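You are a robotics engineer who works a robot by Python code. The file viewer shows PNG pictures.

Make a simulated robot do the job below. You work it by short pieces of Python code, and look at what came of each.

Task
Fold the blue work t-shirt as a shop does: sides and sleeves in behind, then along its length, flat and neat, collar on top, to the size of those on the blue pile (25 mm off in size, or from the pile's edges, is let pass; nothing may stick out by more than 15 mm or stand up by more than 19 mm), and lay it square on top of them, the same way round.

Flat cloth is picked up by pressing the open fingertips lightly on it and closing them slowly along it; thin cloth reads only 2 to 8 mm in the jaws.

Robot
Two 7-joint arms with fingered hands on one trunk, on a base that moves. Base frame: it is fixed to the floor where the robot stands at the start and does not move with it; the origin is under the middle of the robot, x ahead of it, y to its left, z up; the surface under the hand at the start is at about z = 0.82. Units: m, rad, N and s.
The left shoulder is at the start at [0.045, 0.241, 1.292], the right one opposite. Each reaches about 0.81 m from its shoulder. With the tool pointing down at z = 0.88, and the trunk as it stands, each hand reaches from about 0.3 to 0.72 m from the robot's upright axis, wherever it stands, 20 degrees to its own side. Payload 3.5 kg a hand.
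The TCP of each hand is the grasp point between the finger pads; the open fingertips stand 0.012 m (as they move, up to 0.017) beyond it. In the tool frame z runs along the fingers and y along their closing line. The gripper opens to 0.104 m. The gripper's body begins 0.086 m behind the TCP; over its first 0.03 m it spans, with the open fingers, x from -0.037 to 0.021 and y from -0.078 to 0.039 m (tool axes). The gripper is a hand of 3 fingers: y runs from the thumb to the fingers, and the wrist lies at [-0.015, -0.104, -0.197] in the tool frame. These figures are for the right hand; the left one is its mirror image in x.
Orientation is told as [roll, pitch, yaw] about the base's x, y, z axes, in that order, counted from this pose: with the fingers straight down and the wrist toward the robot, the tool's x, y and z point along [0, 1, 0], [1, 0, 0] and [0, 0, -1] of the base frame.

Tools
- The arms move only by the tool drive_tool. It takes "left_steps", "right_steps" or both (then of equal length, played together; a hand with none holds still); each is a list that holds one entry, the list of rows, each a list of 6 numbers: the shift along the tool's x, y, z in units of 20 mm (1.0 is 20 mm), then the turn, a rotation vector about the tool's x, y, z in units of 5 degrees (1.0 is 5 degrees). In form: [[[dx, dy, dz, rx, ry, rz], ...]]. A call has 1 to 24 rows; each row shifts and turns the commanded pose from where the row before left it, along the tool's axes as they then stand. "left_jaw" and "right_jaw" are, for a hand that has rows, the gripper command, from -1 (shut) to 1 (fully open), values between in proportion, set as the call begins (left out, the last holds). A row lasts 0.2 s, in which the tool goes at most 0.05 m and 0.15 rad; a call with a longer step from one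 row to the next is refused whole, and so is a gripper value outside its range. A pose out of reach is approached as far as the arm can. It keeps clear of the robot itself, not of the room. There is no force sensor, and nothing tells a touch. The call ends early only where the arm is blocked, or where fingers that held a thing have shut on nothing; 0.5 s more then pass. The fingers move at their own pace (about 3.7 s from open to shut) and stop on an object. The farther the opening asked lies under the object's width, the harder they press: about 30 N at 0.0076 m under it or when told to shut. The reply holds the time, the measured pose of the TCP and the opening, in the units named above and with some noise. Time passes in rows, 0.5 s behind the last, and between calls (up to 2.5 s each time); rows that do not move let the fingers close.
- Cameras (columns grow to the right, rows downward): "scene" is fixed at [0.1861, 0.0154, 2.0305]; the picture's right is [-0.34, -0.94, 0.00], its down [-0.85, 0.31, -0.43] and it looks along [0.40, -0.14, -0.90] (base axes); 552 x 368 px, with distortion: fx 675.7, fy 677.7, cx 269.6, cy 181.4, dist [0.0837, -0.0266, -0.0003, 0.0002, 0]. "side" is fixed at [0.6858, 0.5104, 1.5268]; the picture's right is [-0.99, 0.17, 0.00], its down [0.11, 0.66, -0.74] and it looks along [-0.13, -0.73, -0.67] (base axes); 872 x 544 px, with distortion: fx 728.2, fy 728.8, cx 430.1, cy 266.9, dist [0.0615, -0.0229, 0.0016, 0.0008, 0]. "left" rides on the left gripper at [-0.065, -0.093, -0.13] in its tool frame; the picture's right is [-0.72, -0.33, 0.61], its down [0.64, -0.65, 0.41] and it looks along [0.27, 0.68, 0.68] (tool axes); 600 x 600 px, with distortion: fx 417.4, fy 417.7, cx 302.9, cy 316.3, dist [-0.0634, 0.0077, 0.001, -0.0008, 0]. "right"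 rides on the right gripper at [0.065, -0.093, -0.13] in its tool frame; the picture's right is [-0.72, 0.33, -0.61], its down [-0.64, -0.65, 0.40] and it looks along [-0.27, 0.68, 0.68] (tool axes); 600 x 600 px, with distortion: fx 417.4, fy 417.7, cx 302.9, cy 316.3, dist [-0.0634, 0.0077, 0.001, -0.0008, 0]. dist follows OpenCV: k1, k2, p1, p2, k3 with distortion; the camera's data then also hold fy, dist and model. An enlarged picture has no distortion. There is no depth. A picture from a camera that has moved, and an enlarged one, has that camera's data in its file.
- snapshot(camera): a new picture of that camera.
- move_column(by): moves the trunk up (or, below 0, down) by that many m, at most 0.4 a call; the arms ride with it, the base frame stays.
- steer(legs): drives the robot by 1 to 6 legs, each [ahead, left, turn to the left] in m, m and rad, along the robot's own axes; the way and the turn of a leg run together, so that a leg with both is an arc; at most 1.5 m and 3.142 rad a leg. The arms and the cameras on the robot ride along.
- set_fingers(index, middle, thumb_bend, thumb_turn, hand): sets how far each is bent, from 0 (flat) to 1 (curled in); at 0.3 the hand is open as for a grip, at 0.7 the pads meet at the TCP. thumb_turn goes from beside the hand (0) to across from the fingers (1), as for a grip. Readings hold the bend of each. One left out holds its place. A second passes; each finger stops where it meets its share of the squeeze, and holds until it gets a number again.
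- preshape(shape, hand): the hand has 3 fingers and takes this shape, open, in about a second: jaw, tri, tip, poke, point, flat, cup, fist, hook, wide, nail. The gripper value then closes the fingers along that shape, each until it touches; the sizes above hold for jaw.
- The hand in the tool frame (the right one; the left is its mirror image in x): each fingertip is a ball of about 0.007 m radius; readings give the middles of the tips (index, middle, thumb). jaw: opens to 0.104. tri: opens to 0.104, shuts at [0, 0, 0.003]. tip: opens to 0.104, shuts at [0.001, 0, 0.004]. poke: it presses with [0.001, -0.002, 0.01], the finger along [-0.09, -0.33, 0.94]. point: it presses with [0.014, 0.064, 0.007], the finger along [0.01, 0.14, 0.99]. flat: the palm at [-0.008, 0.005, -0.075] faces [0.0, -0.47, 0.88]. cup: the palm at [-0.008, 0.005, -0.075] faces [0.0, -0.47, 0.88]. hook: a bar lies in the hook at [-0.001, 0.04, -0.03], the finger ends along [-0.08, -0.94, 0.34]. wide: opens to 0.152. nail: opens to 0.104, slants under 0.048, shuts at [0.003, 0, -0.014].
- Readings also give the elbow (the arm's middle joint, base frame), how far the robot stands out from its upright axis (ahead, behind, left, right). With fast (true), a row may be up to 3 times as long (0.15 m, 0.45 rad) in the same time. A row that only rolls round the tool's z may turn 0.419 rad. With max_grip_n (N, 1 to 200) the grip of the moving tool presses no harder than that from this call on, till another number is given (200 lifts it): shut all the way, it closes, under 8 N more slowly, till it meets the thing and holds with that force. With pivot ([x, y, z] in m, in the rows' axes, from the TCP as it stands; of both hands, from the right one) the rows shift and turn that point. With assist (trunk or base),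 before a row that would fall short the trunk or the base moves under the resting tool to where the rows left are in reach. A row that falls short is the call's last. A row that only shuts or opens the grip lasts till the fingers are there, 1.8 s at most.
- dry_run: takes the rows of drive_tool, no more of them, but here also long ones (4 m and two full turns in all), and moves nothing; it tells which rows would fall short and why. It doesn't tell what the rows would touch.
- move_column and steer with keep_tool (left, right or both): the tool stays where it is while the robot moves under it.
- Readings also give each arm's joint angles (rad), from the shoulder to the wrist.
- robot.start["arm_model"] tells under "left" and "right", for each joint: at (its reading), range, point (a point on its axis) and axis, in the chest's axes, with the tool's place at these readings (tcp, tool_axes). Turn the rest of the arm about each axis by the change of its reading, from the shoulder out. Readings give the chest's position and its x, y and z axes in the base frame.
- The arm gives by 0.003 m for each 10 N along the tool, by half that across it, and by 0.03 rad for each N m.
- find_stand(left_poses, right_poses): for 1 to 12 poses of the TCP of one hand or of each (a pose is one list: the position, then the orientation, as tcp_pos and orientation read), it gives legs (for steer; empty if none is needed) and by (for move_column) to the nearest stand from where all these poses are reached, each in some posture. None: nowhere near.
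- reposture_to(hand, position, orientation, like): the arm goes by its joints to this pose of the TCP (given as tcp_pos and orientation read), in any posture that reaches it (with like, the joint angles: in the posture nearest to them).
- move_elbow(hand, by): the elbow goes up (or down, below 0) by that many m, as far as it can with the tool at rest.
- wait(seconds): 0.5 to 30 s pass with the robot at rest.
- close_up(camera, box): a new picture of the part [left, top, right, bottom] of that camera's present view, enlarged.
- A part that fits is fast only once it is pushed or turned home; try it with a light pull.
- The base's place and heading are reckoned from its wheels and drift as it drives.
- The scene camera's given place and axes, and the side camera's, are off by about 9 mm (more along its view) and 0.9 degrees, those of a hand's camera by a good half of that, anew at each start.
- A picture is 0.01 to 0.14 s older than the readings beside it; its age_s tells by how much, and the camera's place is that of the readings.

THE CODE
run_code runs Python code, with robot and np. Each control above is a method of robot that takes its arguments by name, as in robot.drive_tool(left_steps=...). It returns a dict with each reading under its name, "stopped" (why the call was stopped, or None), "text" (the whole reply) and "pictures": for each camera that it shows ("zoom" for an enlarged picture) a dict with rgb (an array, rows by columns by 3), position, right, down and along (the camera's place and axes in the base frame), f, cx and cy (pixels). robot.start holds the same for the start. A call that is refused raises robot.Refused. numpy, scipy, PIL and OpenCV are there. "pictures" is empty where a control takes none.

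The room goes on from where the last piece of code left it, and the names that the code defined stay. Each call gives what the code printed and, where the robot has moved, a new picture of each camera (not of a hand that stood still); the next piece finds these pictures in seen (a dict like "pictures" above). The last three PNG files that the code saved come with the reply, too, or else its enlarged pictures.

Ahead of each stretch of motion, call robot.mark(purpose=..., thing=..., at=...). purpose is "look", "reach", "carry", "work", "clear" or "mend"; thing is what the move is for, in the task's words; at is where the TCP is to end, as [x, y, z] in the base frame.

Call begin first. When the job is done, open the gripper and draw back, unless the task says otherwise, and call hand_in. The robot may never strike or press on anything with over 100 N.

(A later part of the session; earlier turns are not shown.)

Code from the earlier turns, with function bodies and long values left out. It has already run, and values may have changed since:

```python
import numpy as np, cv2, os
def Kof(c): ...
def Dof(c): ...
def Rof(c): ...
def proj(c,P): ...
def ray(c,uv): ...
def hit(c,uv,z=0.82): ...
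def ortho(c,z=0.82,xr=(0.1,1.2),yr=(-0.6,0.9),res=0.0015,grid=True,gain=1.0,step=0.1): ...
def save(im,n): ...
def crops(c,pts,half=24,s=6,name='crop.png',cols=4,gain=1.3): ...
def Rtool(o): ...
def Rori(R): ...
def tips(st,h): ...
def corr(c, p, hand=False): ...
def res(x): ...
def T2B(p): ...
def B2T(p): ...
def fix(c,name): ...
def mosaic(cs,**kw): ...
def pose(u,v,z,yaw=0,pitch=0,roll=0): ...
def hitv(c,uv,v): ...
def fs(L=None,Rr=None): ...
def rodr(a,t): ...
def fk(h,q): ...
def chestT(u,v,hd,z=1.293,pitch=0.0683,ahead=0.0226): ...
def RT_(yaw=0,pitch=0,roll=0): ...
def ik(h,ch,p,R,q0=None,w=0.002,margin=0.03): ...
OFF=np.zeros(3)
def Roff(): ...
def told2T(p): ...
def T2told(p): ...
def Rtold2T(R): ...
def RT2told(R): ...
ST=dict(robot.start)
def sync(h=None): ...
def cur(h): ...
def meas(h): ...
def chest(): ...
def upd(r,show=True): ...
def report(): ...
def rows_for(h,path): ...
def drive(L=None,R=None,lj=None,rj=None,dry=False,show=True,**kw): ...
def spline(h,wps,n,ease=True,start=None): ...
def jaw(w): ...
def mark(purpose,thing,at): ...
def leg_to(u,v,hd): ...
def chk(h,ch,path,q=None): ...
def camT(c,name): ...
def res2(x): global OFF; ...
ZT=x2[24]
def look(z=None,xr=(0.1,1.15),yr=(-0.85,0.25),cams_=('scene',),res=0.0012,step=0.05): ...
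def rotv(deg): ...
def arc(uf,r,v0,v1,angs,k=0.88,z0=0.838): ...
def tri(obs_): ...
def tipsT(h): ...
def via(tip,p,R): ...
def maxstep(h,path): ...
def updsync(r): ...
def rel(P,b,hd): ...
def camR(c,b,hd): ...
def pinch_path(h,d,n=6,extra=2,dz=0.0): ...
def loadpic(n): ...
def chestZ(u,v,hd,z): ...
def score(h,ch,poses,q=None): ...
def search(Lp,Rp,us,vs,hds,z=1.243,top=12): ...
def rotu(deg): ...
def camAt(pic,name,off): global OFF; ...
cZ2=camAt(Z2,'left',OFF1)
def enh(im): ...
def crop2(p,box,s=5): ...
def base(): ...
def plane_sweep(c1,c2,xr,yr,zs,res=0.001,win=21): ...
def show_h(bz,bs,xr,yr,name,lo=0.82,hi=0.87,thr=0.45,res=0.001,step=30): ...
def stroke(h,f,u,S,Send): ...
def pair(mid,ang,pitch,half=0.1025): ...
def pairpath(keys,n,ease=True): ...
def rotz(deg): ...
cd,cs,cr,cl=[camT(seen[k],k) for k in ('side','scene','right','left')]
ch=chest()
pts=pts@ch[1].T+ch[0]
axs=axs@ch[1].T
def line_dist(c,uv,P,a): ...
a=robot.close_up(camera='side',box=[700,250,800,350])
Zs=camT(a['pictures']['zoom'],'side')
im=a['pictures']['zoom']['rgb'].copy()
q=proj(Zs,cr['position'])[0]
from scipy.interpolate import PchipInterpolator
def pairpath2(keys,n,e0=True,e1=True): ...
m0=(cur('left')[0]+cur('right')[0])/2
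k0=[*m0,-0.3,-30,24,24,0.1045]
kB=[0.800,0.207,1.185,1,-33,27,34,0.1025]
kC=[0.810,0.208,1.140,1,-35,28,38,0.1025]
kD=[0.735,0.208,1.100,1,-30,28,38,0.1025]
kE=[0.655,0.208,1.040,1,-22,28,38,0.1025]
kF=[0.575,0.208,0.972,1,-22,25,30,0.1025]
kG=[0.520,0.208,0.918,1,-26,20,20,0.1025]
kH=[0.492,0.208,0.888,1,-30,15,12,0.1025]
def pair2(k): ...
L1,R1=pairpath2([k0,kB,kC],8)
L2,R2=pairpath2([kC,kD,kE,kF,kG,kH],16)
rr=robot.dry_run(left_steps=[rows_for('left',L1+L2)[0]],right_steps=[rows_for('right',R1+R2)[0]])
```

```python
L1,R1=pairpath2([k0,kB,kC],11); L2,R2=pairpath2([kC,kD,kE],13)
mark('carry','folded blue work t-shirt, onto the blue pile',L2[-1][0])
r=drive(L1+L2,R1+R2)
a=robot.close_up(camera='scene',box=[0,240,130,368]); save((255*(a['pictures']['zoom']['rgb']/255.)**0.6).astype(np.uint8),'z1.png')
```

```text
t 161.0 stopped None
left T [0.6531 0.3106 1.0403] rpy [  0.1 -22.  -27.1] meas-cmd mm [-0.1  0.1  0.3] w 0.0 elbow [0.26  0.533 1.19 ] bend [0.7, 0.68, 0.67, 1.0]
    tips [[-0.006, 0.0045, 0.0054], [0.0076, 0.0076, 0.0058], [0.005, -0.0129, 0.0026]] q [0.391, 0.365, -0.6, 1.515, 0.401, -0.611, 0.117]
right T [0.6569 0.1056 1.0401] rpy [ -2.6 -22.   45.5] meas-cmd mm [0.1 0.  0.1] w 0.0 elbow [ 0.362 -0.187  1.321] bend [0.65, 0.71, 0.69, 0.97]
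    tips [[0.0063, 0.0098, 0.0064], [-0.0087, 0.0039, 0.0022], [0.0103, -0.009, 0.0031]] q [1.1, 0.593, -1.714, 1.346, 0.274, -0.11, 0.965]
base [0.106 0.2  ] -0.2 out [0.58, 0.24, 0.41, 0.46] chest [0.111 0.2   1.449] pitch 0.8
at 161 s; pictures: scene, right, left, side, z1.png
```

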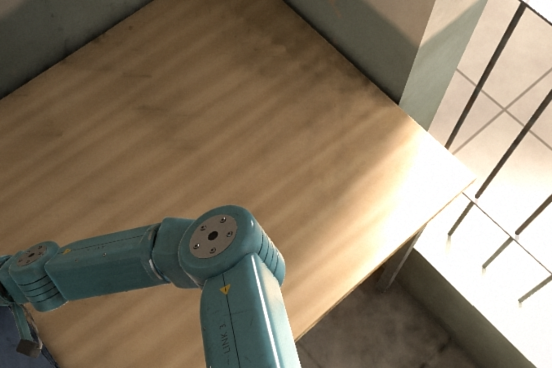

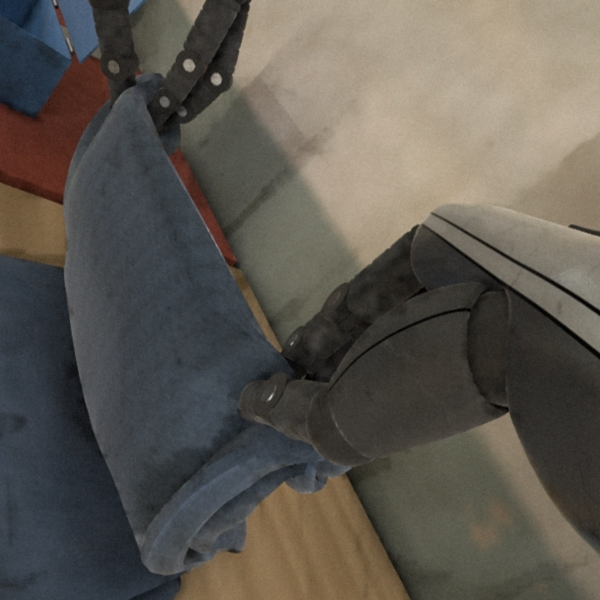

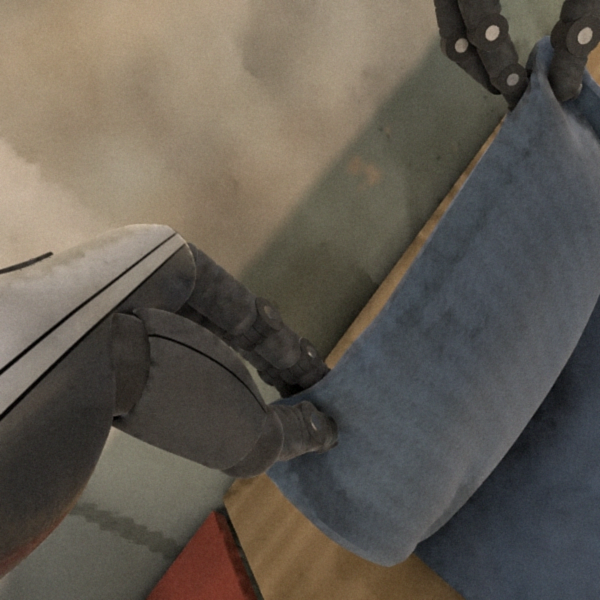

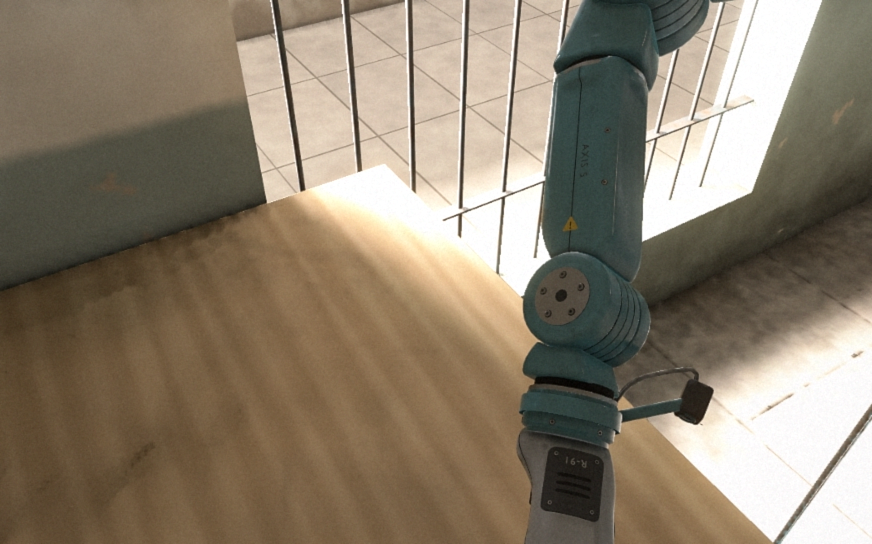

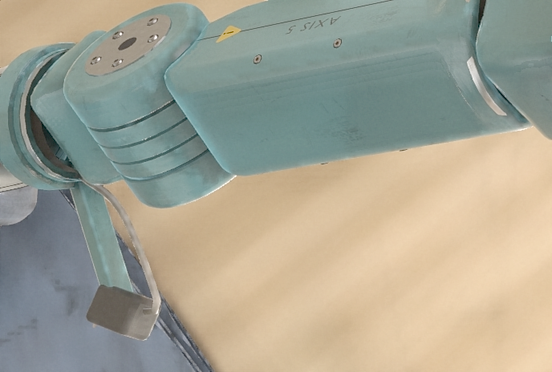

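```python
a=robot.close_up(camera='right',box=[80,380,300,600]); Zr=camT(a['pictures']['zoom'],'right')
b=robot.close_up(camera='left',box=[290,380,510,600]); Zl=camT(b['pictures']['zoom'],'left')
save((255*(np.hstack([b['pictures']['zoom']['rgb'],a['pictures']['zoom']['rgb']])/255.)**0.6).astype(np.uint8),'z1.png')
kw=dict(z=0.855,xr=(0.5,0.9),yr=(0.0,0.48),res=0.001,gain=1.5,step=0.05)
save(np.hstack([ortho(camT(seen['left'],'left'),**kw),ortho(camT(seen['right'],'right'),**kw)]),'z2.png')
```

```text
at 161 s; pictures: z1.png, z2.png
```

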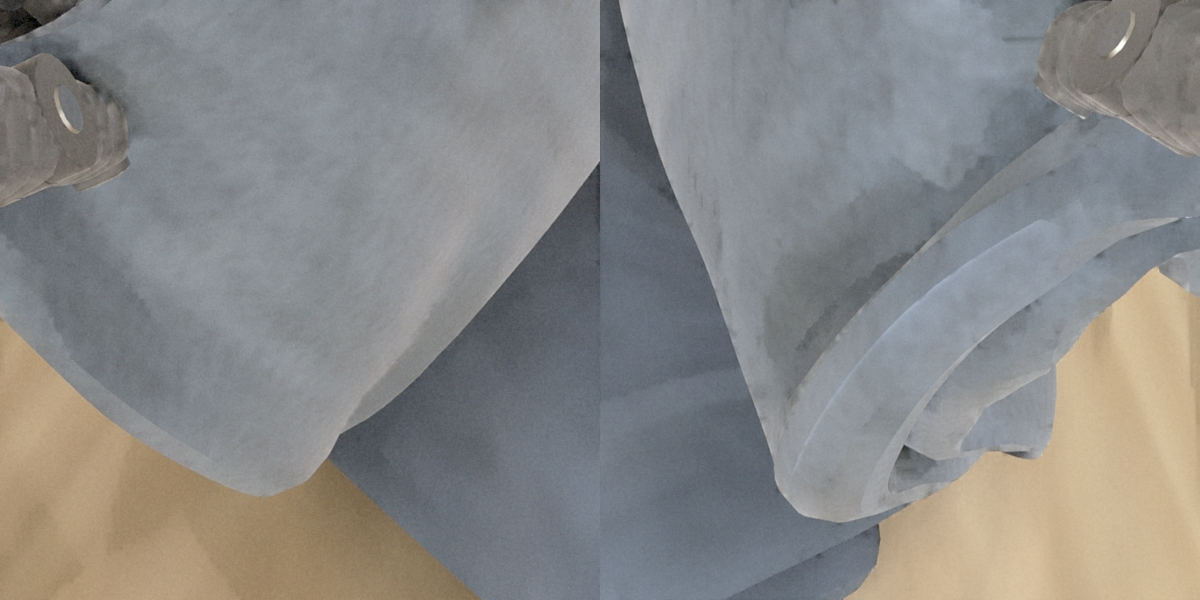

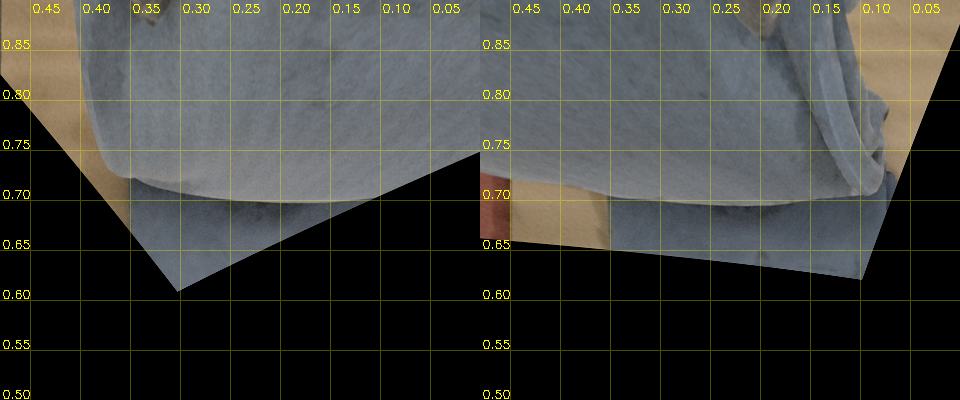

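```python
kF=[0.572,0.208,0.972,1,-22,24,36,0.1025]; kG=[0.522,0.208,0.922,1,-24,18,26,0.1025]
L2,R2=pairpath2([kE,kF,kG],13)
rr=robot.dry_run(left_steps=[rows_for('left',L2)[0]],right_steps=[rows_for('right',R2)[0]]); print(rr['text'][:100])
if rr['text'].startswith('every'):
    mark('carry','folded blue work t-shirt, onto the blue pile',L2[-1][0])
    r=drive(L2,R2)
    a=robot.close_up(camera='scene',box=[0,250,118,368]); save((255*(a['pictures']['zoom']['rgb']/255.)**0.6).astype(np.uint8),'z1.png')
    save(ortho(camT(a['pictures']['zoom'],'scene'),z=0.862,xr=(0.5,0.85),yr=(0.0,0.2),res=0.0005,gain=1.6,step=0.02),'z2.png')
```

```text
every row is in reach
left fingertips at the last pose, as now bent (base frame): [[0.374, 0.473, 0.
t 164.5 stopped None
left T [0.5197 0.3104 0.9229] rpy [ -0.1 -23.8 -17. ] meas-cmd mm [-0.5 -0.1  0.9] w 0.0 elbow [0.107 0.469 1.148] bend [0.7, 0.68, 0.67, 1.0]
    tips [[-0.0053, 0.0037, 0.0029], [0.0063, 0.0082, 0.0049], [0.005, -0.0129, 0.0026]] q [-0.159, 0.127, -0.354, 1.562, -0.127, -0.302, 0.213]
right T [0.5238 0.1059 0.9223] rpy [ -2.5 -24.   33.6] meas-cmd mm [-0.   0.4  0.3] w 0.0 elbow [ 0.195 -0.167  1.181] bend [0.65, 0.71, 0.69, 0.97]
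    tips [[0.0067, 0.009, 0.0055], [-0.009, 0.003, 0.003], [0.0103, -0.009, 0.0031]] q [0.19, 0.508, -0.944, 1.497, -0.466, -0.269, 0.991]
base [0.106 0.2  ] -0.2 out [0.45, 0.24, 0.33, 0.44] chest [0.111 0.2   1.449] pitch 0.8
at 165 s; pictures: scene, right, left, side, z1.png, z2.png
```

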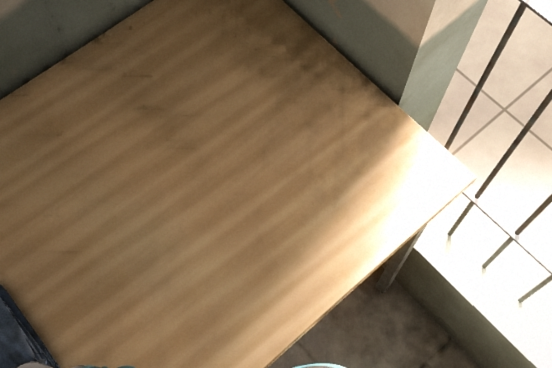

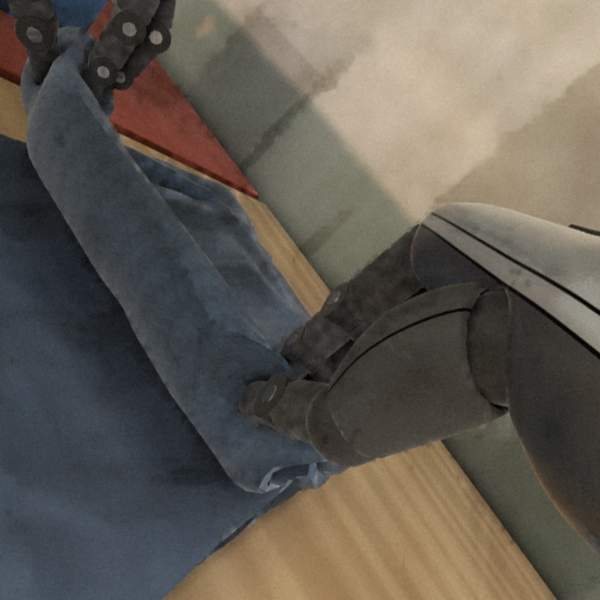

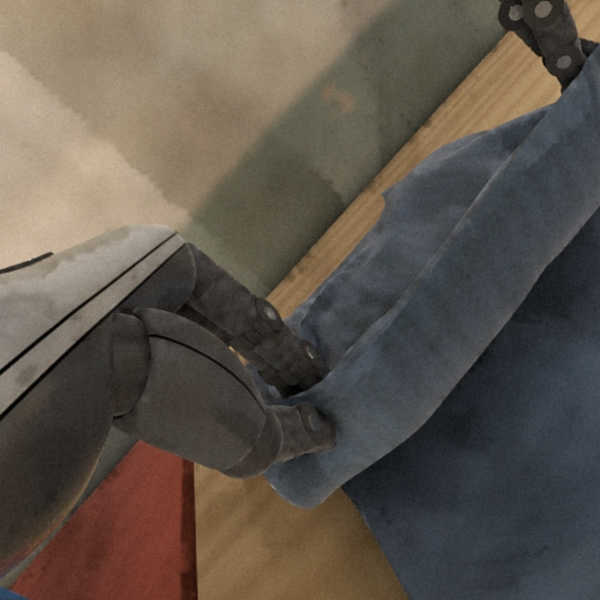

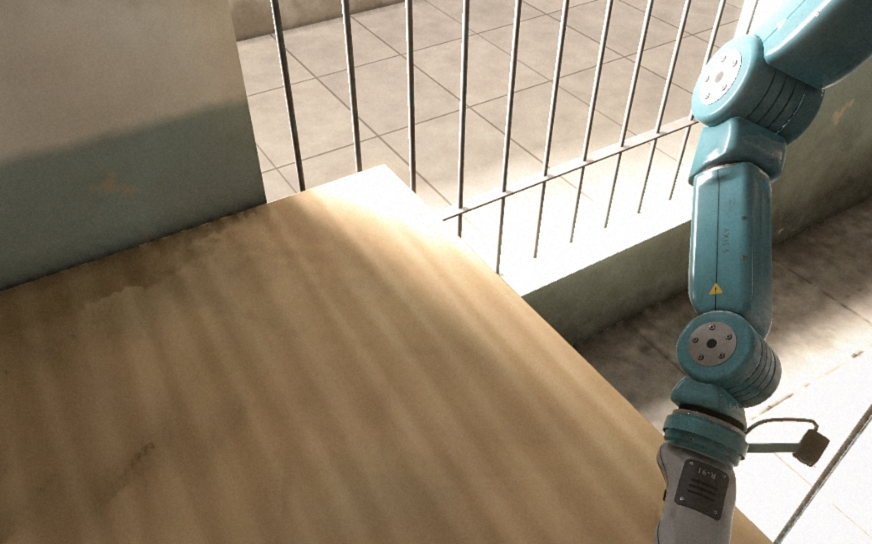

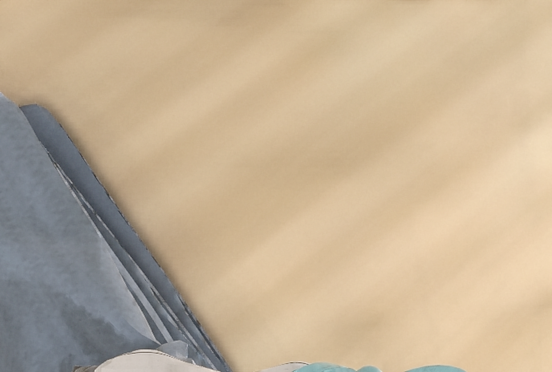

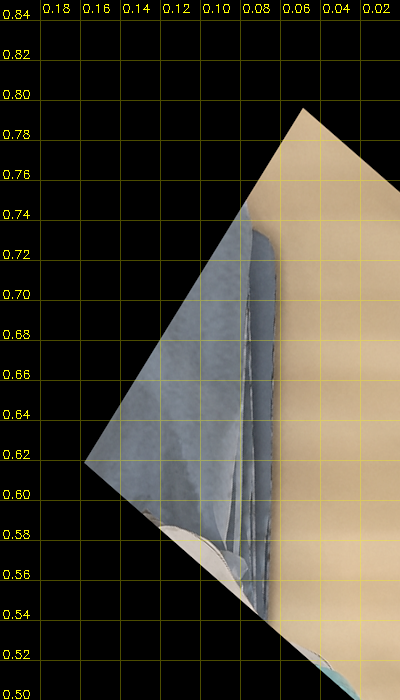

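```python
cl,cr=camT(seen['left'],'left'),camT(seen['right'],'right')
print(cl['position'],cr['position'])
for z in (0.86,0.87):
    print(z,'left cam',np.round(hit(cl,[(383,195),(440,148),(545,107),(290,318)],z)[:,:2],3).tolist(),'right cam',np.round(hit(cr,[(232,188),(250,215),(130,148),(305,310)],z)[:,:2],3).tolist())
kw=dict(z=0.865,xr=(0.4,0.9),yr=(0.0,0.48),res=0.001,gain=1.5,step=0.05)
save(np.hstack([ortho(cl,**kw),ortho(cr,**kw)]),'z2.png')
a=robot.close_up(camera='right',box=[110,120,330,340]); b=robot.close_up(camera='left',box=[280,90,540,350])
save((255*(np.hstack([b['pictures']['zoom']['rgb'],a['pictures']['zoom']['rgb']])/255.)**0.6).astype(np.uint8),'z1.png')
```

```text
[0.36461875 0.28741049 1.00802192] [0.37333227 0.08742371 1.00048182]
0.86 left cam [[0.837, 0.113], [0.797, 0.042], [0.667, 0.019], [0.789, 0.296]] right cam [[0.828, 0.406], [0.823, 0.356], [0.647, 0.388], [0.783, 0.203]]
0.87 left cam [[0.805, 0.124], [0.768, 0.059], [0.646, 0.037], [0.761, 0.295]] right cam [[0.796, 0.383], [0.791, 0.336], [0.628, 0.367], [0.754, 0.195]]
at 168 s; pictures: z2.png, z1.png
```

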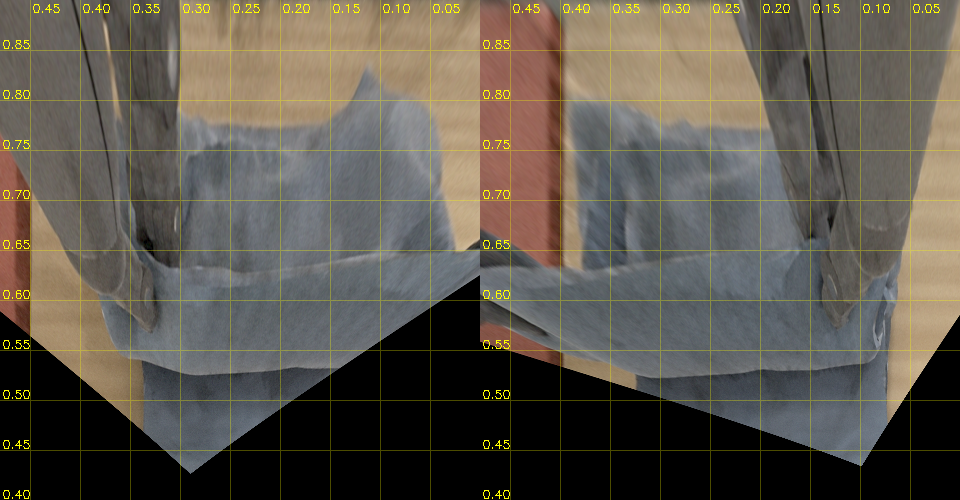

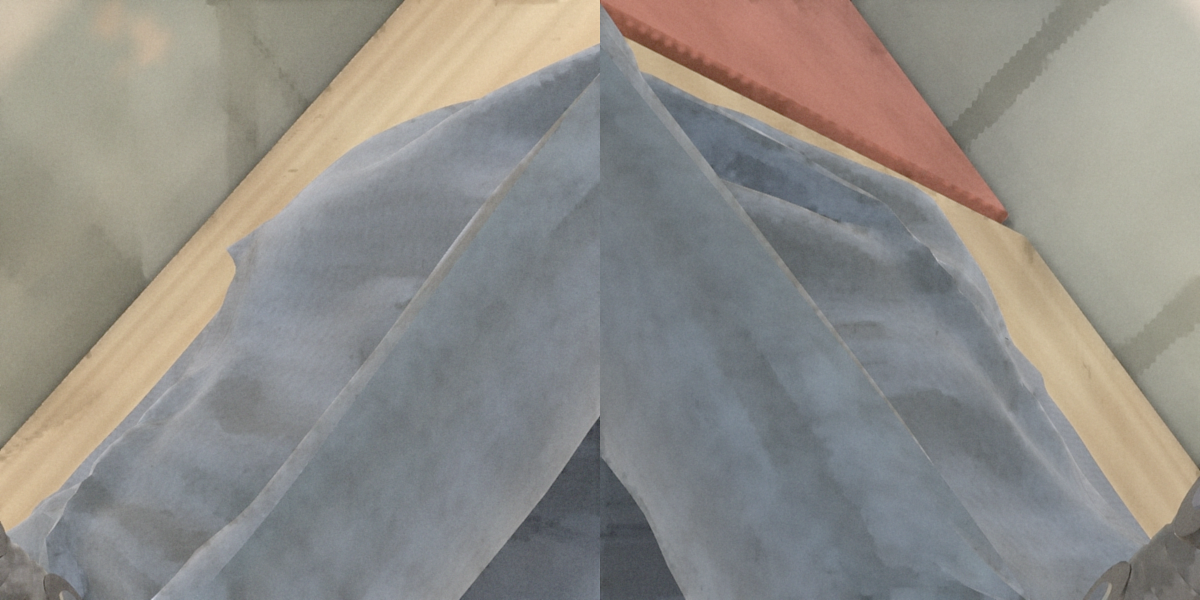

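```python
kH=[0.490,0.208,0.886,1,-30,12,10,0.1035]
L2,R2=pairpath2([kG,kH],8)
rr=robot.dry_run(left_steps=[rows_for('left',L2)[0]],right_steps=[rows_for('right',R2)[0]]); print(rr['text'][:300])
if rr['text'].startswith('every'):
    mark('carry','folded blue work t-shirt, onto the blue pile',L2[-1][0])
    r=drive(L2,R2)
    a=robot.close_up(camera='scene',box=[0,250,118,368])
    save(ortho(camT(a['pictures']['zoom'],'scene'),z=0.862,xr=(0.5,0.85),yr=(0.0,0.2),res=0.0005,gain=1.6,step=0.02),'z2.png')
```

```text
every row is in reach
left fingertips at the last pose, as now bent (base frame): [[0.343, 0.463, 0.885], [0.345, 0.476, 0.886], [0.327, 0.47, 0.877]]
right fingertips at the last pose, as now bent (base frame): [[0.421, 0.288, 0.885], [0.425, 0.272, 0.886], [0.406, 0.28, 0.879]]
t 175.1 stopped None
left T [0.4891 0.3113 0.8886] rpy [ -0.1 -30.5 -10.9] meas-cmd mm [ 0.9 -0.2  2.6] w 0.0 elbow [0.125 0.515 1.155] bend [0.7, 0.68, 0.67, 1.0]
    tips [[-0.0053, 0.0037, 0.0029], [0.0063, 0.0082, 0.0049], [0.0046, -0.0134, 0.0032]] q [-0.082, 0.318, -0.764, 1.391, -1.417, -0.49, 1.826]
right T [0.4921 0.1051 0.8889] rpy [ -3.7 -30.3  18.1] meas-cmd mm [0.3 0.5 2.9] w 0.0 elbow [ 0.115 -0.093  1.151] bend [0.64, 0.72, 0.69, 0.97]
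    tips [[0.0068, 0.0095, 0.0066], [-0.0103, 0.0031, 0.0024], [0.0092, -0.0093, 0.0027]] q [-0.113, 0.232, -0.646, 1.374, -1.504, -0.33, 1.709]
base [0.106 0.2  ] -0.2 out [0.42, 0.24, 0.39, 0.37] chest [0.111 0.2   1.449] pitch 0.7
at 176 s; pictures: scene, right, left, side, z2.png
```

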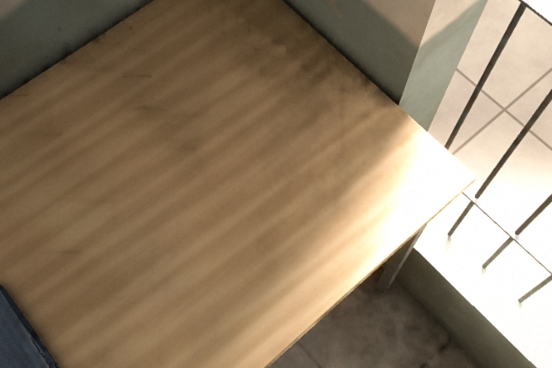

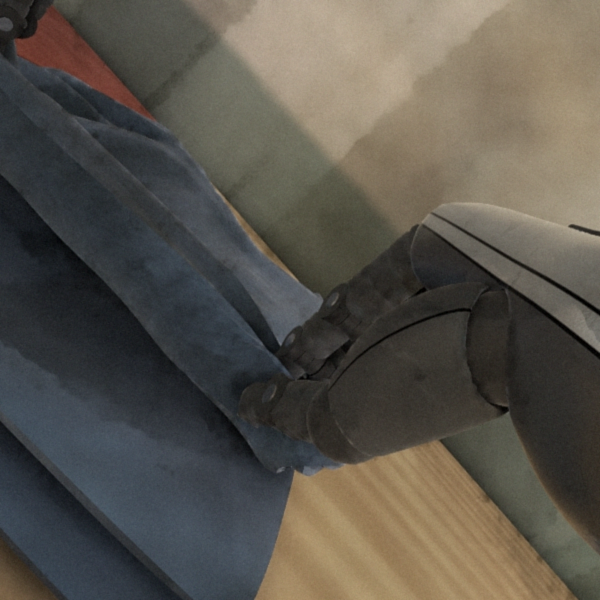

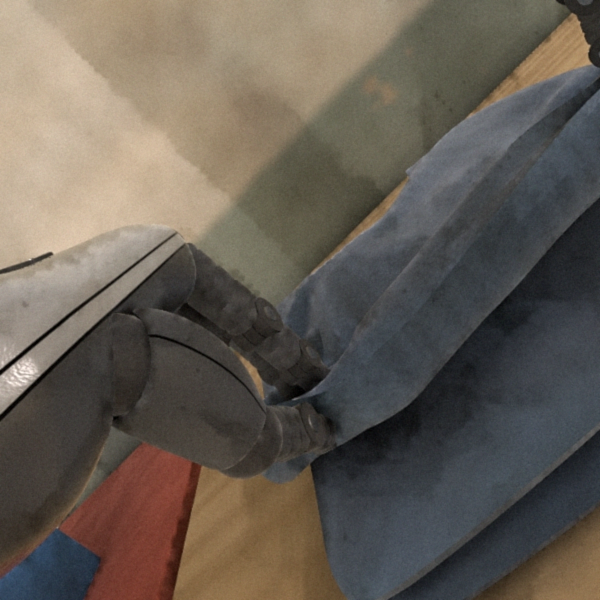

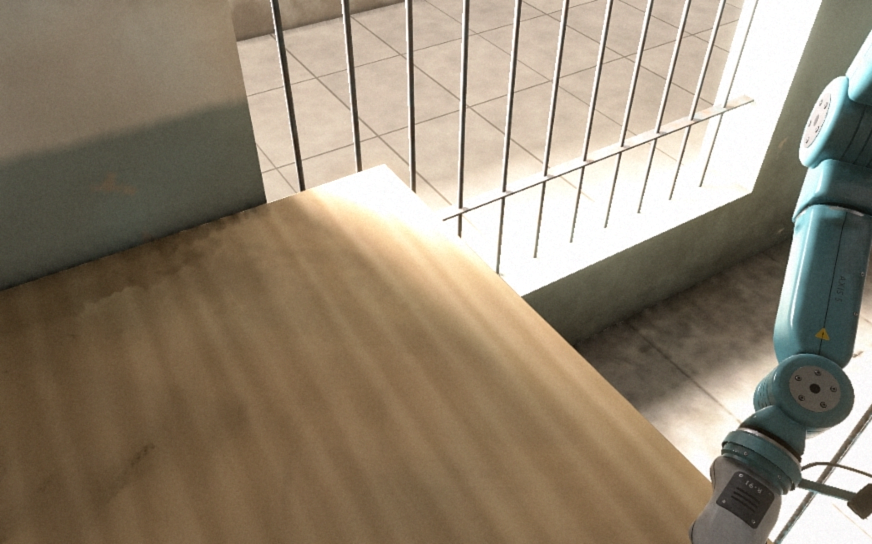

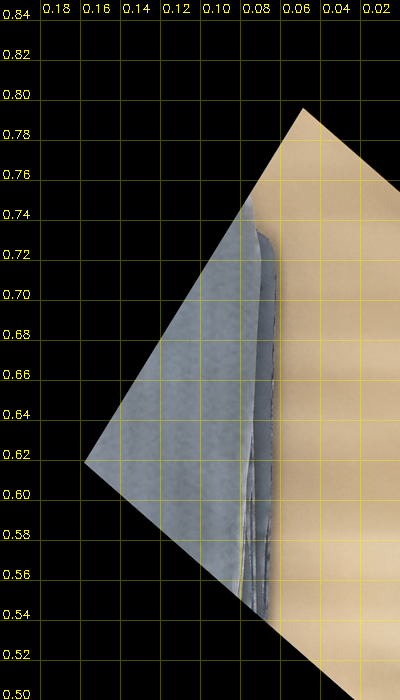

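```python
cl,cr=camT(seen['left'],'left'),camT(seen['right'],'right'); P6=dict(seen)
print(cl['position'],cr['position'])
for z in (0.850,0.855,0.86,0.865):
    print(z,'L: left edge',np.round(hit(cl,[(312,468),(326,560)],z)[:,:2],3).tolist(),'near',np.round(hit(cl,[(385,597),(500,500),(598,421)],z)[:,:2],3).tolist(),
      'R: right edge',np.round(hit(cr,[(293,475),(256,595)],z)[:,:2],3).tolist(),'near',np.round(hit(cr,[(2,421),(100,517),(185,597)],z)[:,:2],3).tolist())
    print('     Z2 near',np.round(hit(cZ2,[(250,595),(370,497),(480,408)],z)[:,:2],3).tolist(),'Z2 left',np.round(hit(cZ2,[(204,330),(209,590)],z)[:,:2],3).tolist())
print('collar tip',tri([(cl,(405,171)),(cl,(405,171))]) if False else np.round(hit(cl,(405,171),0.875),3))
```

```text
[0.32888346 0.27346493 0.95678725] [0.33475679 0.12735237 0.95039336]
0.85 L: left edge [[0.516, 0.344], [0.458, 0.347]] near [[0.428, 0.328], [0.427, 0.281], [0.424, 0.245]] R: right edge [[0.524, 0.07], [0.449, 0.068]] near [[0.422, 0.159], [0.426, 0.122], [0.429, 0.089]]
     Z2 near [[0.428, 0.303], [0.431, 0.186], [0.434, 0.092]] Z2 left [[0.643, 0.354], [0.448, 0.347]]
0.855 L: left edge [[0.507, 0.34], [0.452, 0.343]] near [[0.423, 0.325], [0.422, 0.281], [0.42, 0.246]] R: right edge [[0.514, 0.073], [0.444, 0.071]] near [[0.418, 0.157], [0.421, 0.123], [0.424, 0.091]]
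     Z2 near [[0.425, 0.296], [0.429, 0.181], [0.432, 0.087]] Z2 left [[0.637, 0.346], [0.445, 0.339]]
0.86 L: left edge [[0.498, 0.337], [0.446, 0.34]] near [[0.418, 0.323], [0.418, 0.28], [0.415, 0.248]] R: right edge [[0.505, 0.076], [0.438, 0.074]] near [[0.414, 0.156], [0.417, 0.123], [0.419, 0.093]]
     Z2 near [[0.423, 0.288], [0.426, 0.175], [0.429, 0.083]] Z2 left [[0.631, 0.338], [0.442, 0.331]]
0.865 L: left edge [[0.49, 0.334], [0.44, 0.336]] near [[0.414, 0.32], [0.413, 0.28], [0.411, 0.249]] R: right edge [[0.495, 0.079], [0.432, 0.077]] near [[0.409, 0.154], [0.412, 0.123], [0.415, 0.095]]
     Z2 near [[0.42, 0.281], [0.424, 0.169], [0.426, 0.079]] Z2 left [[0.625, 0.33], [0.439, 0.322]]
collar tip [[0.804 0.118 0.875]]
at 176 s; pictures: none, as the robot has not moved
```

```python
OFF[0]+=0.003
fl=[0.002,0.029,0.004]; fr=[-0.002,0.029,0.004]
pL,pR=cur('left')[0],cur('right')[0]; print(pL,pR)
L=[(pL+[0,0,0.002],cur('left')[1])]*3; R_=[(pR+[0,0,0.002],cur('right')[1])]*3
L+=spline('left',[via(fl,[0.517,0.308,0.900],RT_(-13,-12)),via(fl,[0.548,0.305,0.897],RT_(-15,8))],11,start=L[-1])
R_+=spline('right',[via(fr,[0.520,0.112,0.900],RT_(16,-12)),via(fr,[0.550,0.115,0.897],RT_(15,8))],11,start=R_[-1])
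rr=robot.dry_run(left_steps=[rows_for('left',L)[0]],right_steps=[rows_for('right',R_)[0]]); print(rr['text'][:300],maxstep('left',L),maxstep('right',R_))
if rr['text'].startswith('every'):
    mark('clear','folded blue work t-shirt',L[-1][0])
    r=drive(L,R_,lj=jaw(0.044),rj=jaw(0.044))
```

```text
[0.49119368 0.31148424 0.886     ] [0.49480632 0.10451576 0.886     ]
every row is in reach
left fingertips at the last pose, as now bent (base frame): [[0.368, 0.472, 0.901], [0.371, 0.485, 0.899], [0.35, 0.481, 0.904]]
right fingertips at the last pose, as now bent (base frame): [[0.442, 0.302, 0.898], [0.448, 0.285, 0.903], [0.427, 0.293, 0.904]] (np.float64(0.0078), np.float64(0.083)) (np.float64(0.0075), np.float64(0.083))
t 181.6 stopped None
left T [0.52   0.3106 0.9064] rpy [  0.2   8.  -15.3] meas-cmd mm [-0.2  0.2  1.4] w 0.0448 elbow [0.262 0.538 1.192] bend [0.53, 0.53, 0.52, 1.0]
    tips [[-0.0055, 0.0284, 0.0044], [0.0112, 0.0292, 0.0041], [-0.0005, -0.0318, 0.0036]] q [0.419, 0.408, -1.018, 1.471, 0.234, -0.979, 0.716]
right T [0.5218 0.1097 0.9058] rpy [-0.2  8.  15.2] meas-cmd mm [-0.5  0.   0.8] w 0.0448 elbow [ 0.257 -0.113  1.182] bend [0.53, 0.53, 0.53, 1.0]
    tips [[0.006, 0.0289, 0.0046], [-0.0112, 0.0291, 0.0026], [0.0007, -0.03, 0.0034]] q [0.393, 0.318, -0.958, 1.428, 0.185, -1.004, 0.663]
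base [0.109 0.2  ] -0.2 out [0.48, 0.24, 0.41, 0.39] chest [0.114 0.2   1.45 ] pitch 0.7
at 182 s; pictures: scene, right, left, side
```

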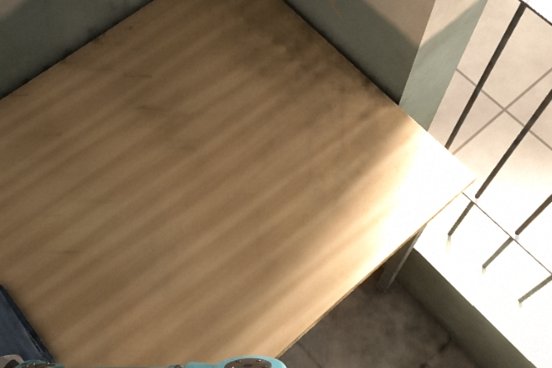

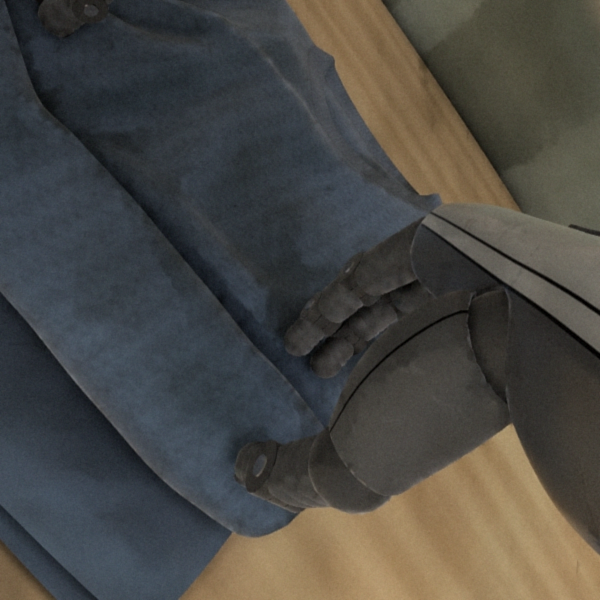

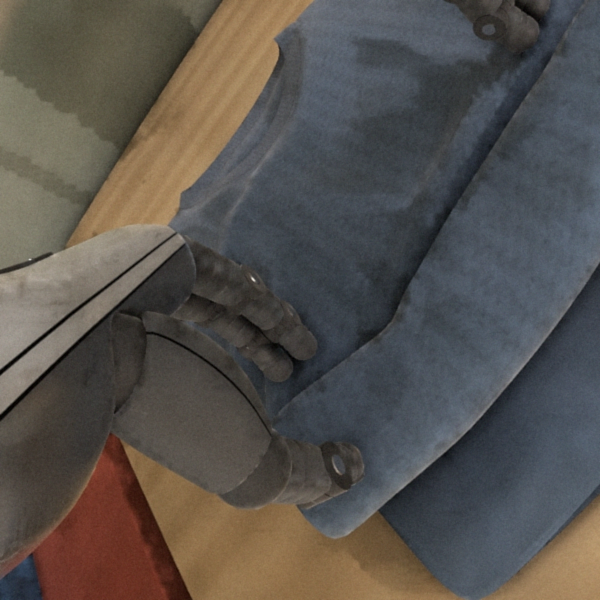

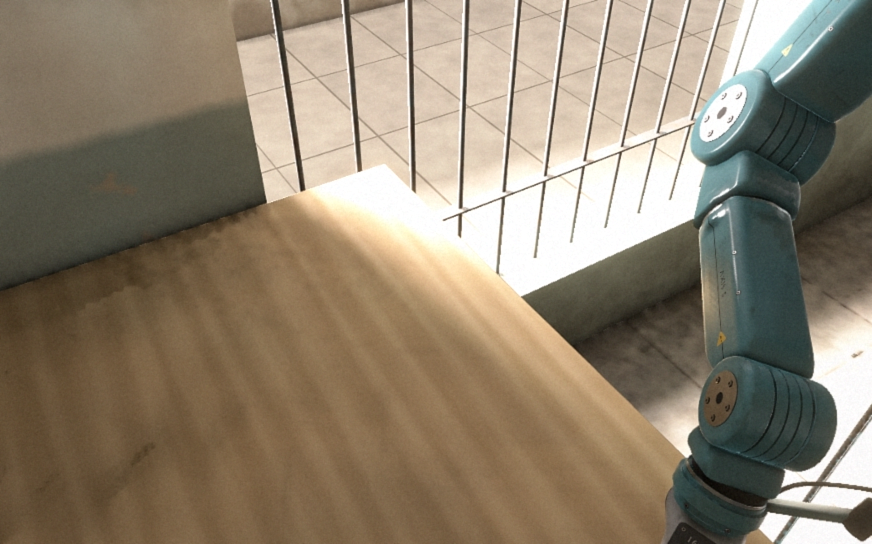

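```python
cl,cr=camT(seen['left'],'left'),camT(seen['right'],'right'); P7=dict(seen); c7=(cl,cr)
print('collar R',tri([(cl,(274,41)),(cr,(439,195))]),'collar L',tri([(cl,(181,193)),(cr,(334,58))]),'kink',tri([(cl,(392,325)),(cr,(42,103))]))
xr=(0.40,0.82);yr=(0.04,0.39)
bz,bs=plane_sweep(cl,cr,xr,yr,np.arange(0.845,0.905,0.001),win=35)
def show_h(bz,bs,xr,yr,name,lo=0.85,hi=0.90,thr=0.45,res=0.001,step=25,ref=0.853):
    im=cv2.applyColorMap(np.clip((bz-lo)/(hi-lo)*255,0,255).astype(np.uint8),cv2.COLORMAP_TURBO)[:,:,::-1].copy(); im[bs<thr]=60
    im=cv2.resize(im,None,fx=2,fy=2,interpolation=cv2.INTER_NEAREST)
    for i in range(10,bz.shape[0],step):
        cv2.putText(im,'%.3f'%(xr[1]-i*res),(0,2*i),0,0.35,(255,255,255),1)
        for j in range(25,bz.shape[1],step):
            if i==10: cv2.putText(im,'%.3f'%(yr[1]-j*res),(2*j-14,9),0,0.35,(255,255,255),1)
            if bs[i,j]>thr: cv2.putText(im,'%d'%round((bz[i,j]-ref)*1000),(2*j-6,2*i+4),0,0.45,(0,0,0),1)
    if name: save(im,name)
    return im
show_h(bz,bs,xr,yr,'z1.png')
kw=dict(z=0.88,xr=xr,yr=(0.02,0.42),res=0.0007,gain=1.6,step=0.05)
save(np.hstack([ortho(cl,**kw),ortho(cr,**kw)]),'z2.png')
```

```text
collar R (array([0.779 , 0.1293, 0.8746]), [[-0.9, -0.9], [-1.1, 0.7]]) collar L (array([0.7964, 0.2811, 0.8576]), [[-0.5, -0.4], [-0.5, 0.4]]) kink (array([0.5208, 0.266 , 0.8884]), [[-1.1, -0.8], [-1.2, 0.7]])
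at 182 s; pictures: z1.png, z2.png
```

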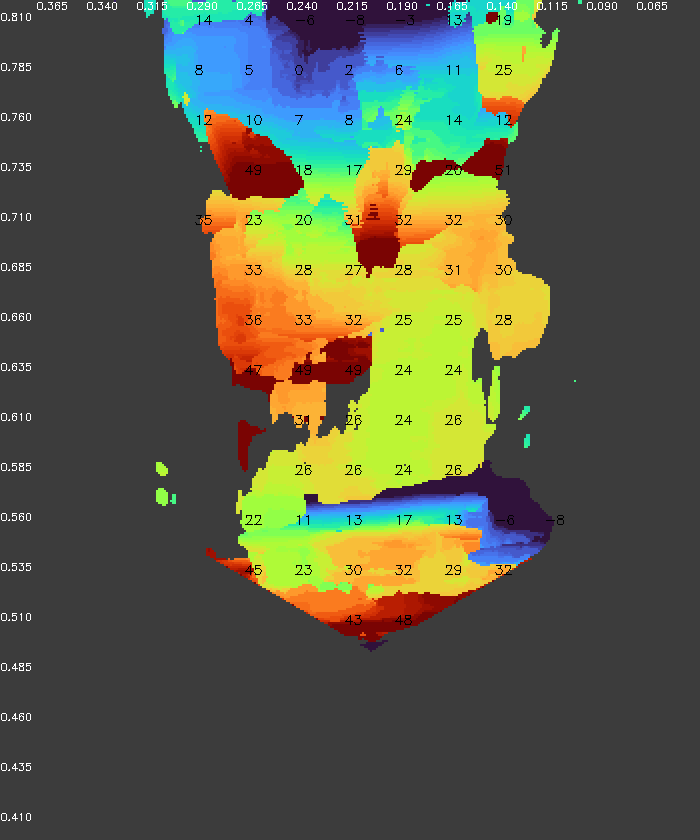

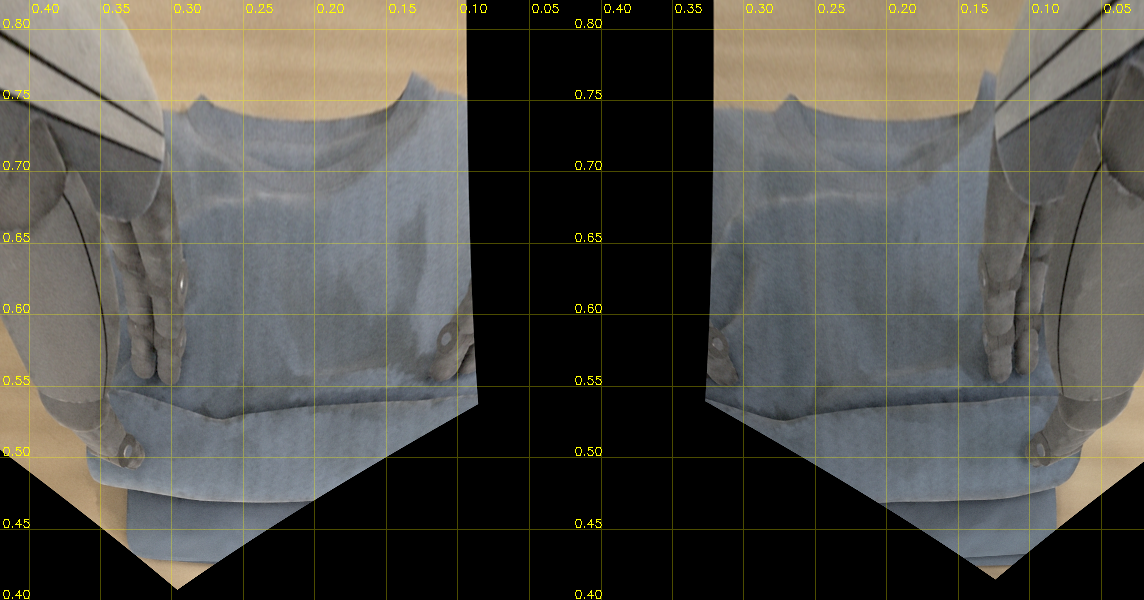

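```python
SL=RT_(-18,22); SR=RT_(18,22)
def stroke2(h,f,v,S):
    A=spline(h,[via(f,[0.556,v,0.890],S),via(f,[0.554,v,0.877],S)],5)
    B=spline(h,[via(f,[0.52,v,0.876],S),via(f,[0.47,v,0.875],S),via(f,[0.420,v,0.872],S),via(f,[0.408,v,0.905],S)],18,start=A[-1])
    return A+B
L=stroke2('left',fl,0.308,SL); R_=stroke2('right',fr,0.118,SR)
rr=robot.dry_run(left_steps=[rows_for('left',L)[0]],right_steps=[rows_for('right',R_)[0]]); print(rr['text'][:400],maxstep('left',L),maxstep('right',R_))
if rr['text'].startswith('every'):
    mark('work','smooth the folded end of the blue work t-shirt flat',L[-1][0])
    r=drive(L,R_)
```

```text
every row is in reach
left fingertips at the last pose, as now bent (base frame): [[0.261, 0.426, 0.906], [0.26, 0.443, 0.906], [0.206, 0.429, 0.929]]
right fingertips at the last pose, as now bent (base frame): [[0.326, 0.263, 0.905], [0.337, 0.251, 0.906], [0.287, 0.224, 0.928]] (np.float64(0.0145), np.float64(0.091)) (np.float64(0.0145), np.float64(0.091))
t 187.6 stopped None
left T [0.3823 0.3142 0.9205] rpy [ -0.2  22.  -17.8] meas-cmd mm [-0.9  0.2  0.9] w 0.044 elbow [0.22  0.571 1.189] bend [0.52, 0.53, 0.52, 1.0]
    tips [[-0.0055, 0.0284, 0.0044], [0.0112, 0.0292, 0.0041], [-0.0002, -0.03, 0.0025]] q [0.279, 0.531, -1.086, 1.841, 0.298, -1.306, 0.787]
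right T [0.3824 0.112  0.9195] rpy [-0.1 21.9 18. ] meas-cmd mm [-0.8 -0.1 -0.1] w 0.0437 elbow [ 0.21  -0.141  1.174] bend [0.53, 0.53, 0.53, 1.0]
    tips [[0.006, 0.0289, 0.0046], [-0.011, 0.0291, 0.0037], [0.0007, -0.03, 0.0034]] q [0.237, 0.417, -1.033, 1.796, 0.23, -1.353, 0.728]
base [0.109 0.2  ] -0.2 out [0.35, 0.24, 0.44, 0.41] chest [0.114 0.2   1.449] pitch 0.8
at 188 s; pictures: scene, right, left, side
```

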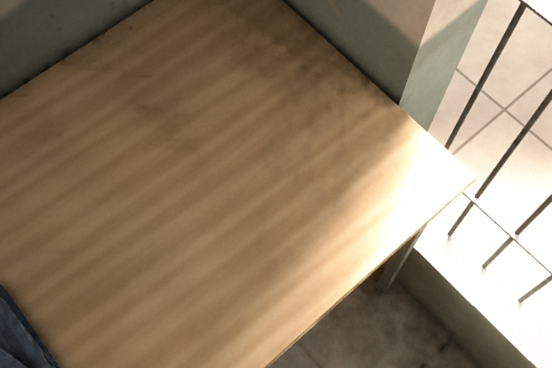

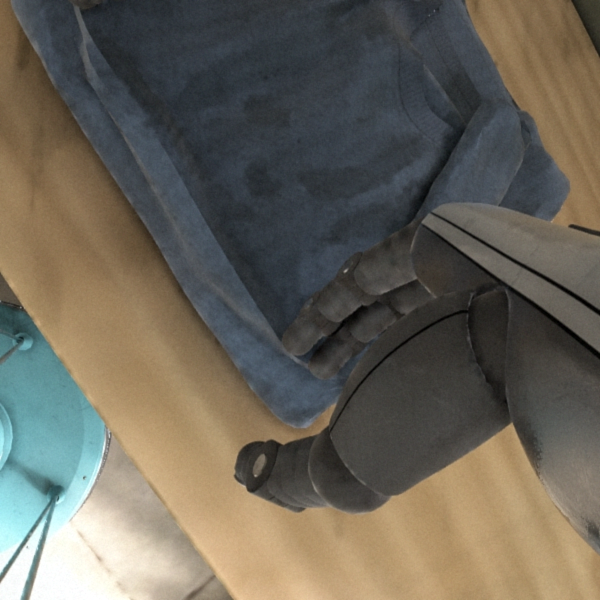

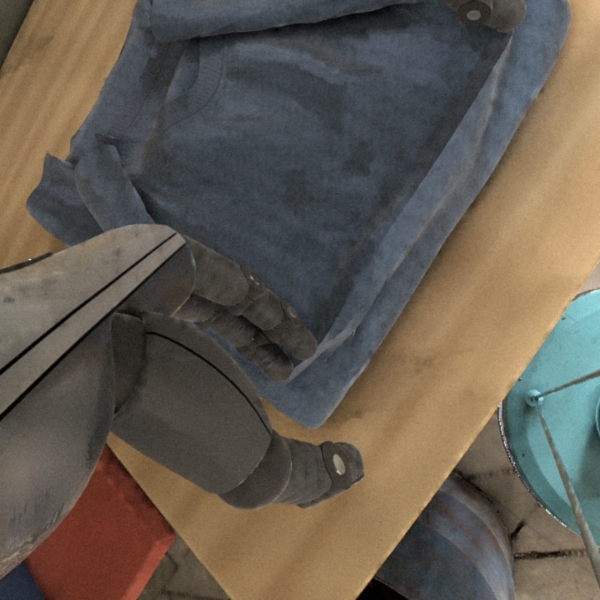

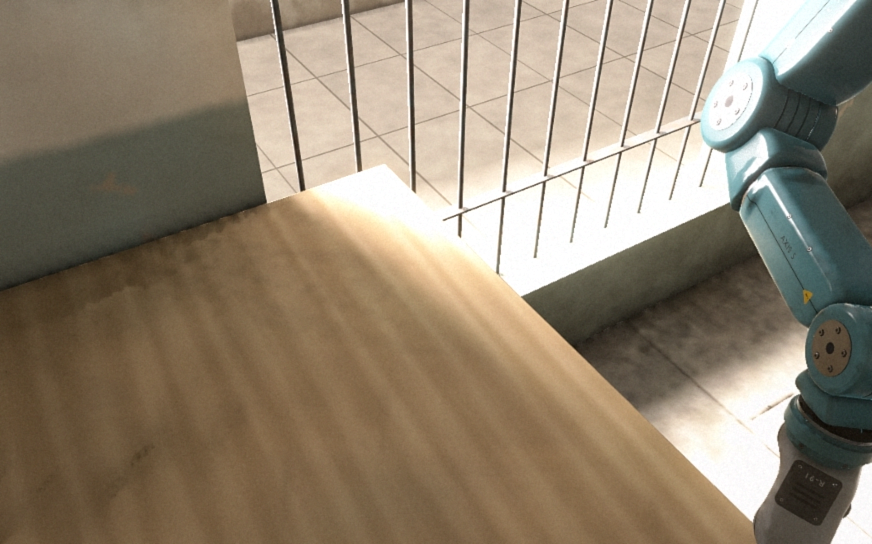

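```python
import inspect
print(seen.keys())
report()
```

```text
dict_keys(['scene', 'right', 'left', 'side'])
t 187.6 stopped None
left T [0.3823 0.3142 0.9205] rpy [ -0.2  22.  -17.8] meas-cmd mm [-0.9  0.2  0.9] w 0.044 elbow [0.22  0.571 1.189] bend [0.52, 0.53, 0.52, 1.0]
    tips [[-0.0055, 0.0284, 0.0044], [0.0112, 0.0292, 0.0041], [-0.0002, -0.03, 0.0025]] q [0.279, 0.531, -1.086, 1.841, 0.298, -1.306, 0.787]
right T [0.3824 0.112  0.9195] rpy [-0.1 21.9 18. ] meas-cmd mm [-0.8 -0.1 -0.1] w 0.0437 elbow [ 0.21  -0.141  1.174] bend [0.53, 0.53, 0.53, 1.0]
    tips [[0.006, 0.0289, 0.0046], [-0.011, 0.0291, 0.0037], [0.0007, -0.03, 0.0034]] q [0.237, 0.417, -1.033, 1.796, 0.23, -1.353, 0.728]
base [0.109 0.2  ] -0.2 out [0.35, 0.24, 0.44, 0.41] chest [0.114 0.2   1.449] pitch 0.8
at 188 s; pictures: none, as the robot has not moved
```

```python
P8={h:robot.snapshot(camera=h)['pictures'][h] for h in ('left','right')}
c8={h:camT(P8[h],h) for h in P8}
xr=(0.38,0.84);yr=(0.02,0.42)
ims=[ortho(c8[h],z=0.875,xr=xr,yr=yr,res=0.0007,gain=1.5,step=0.05) for h in ('left','right')]
save(np.hstack(ims),'o8.png')
bz,bs=plane_sweep(c8['left'],c8['right'],xr,yr,np.arange(0.82,0.92,0.0015))
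show_h(bz,bs,xr,yr,'h8.png',lo=0.84,hi=0.91)
g=lambda im:(255*(im/255.)**(1/1.5)).astype(np.uint8)
save(np.hstack([g(P8['left']['rgb']),g(P8['right']['rgb'])]),'raw8.png')
```

```text
at 188 s; pictures: o8.png, h8.png, raw8.png
```

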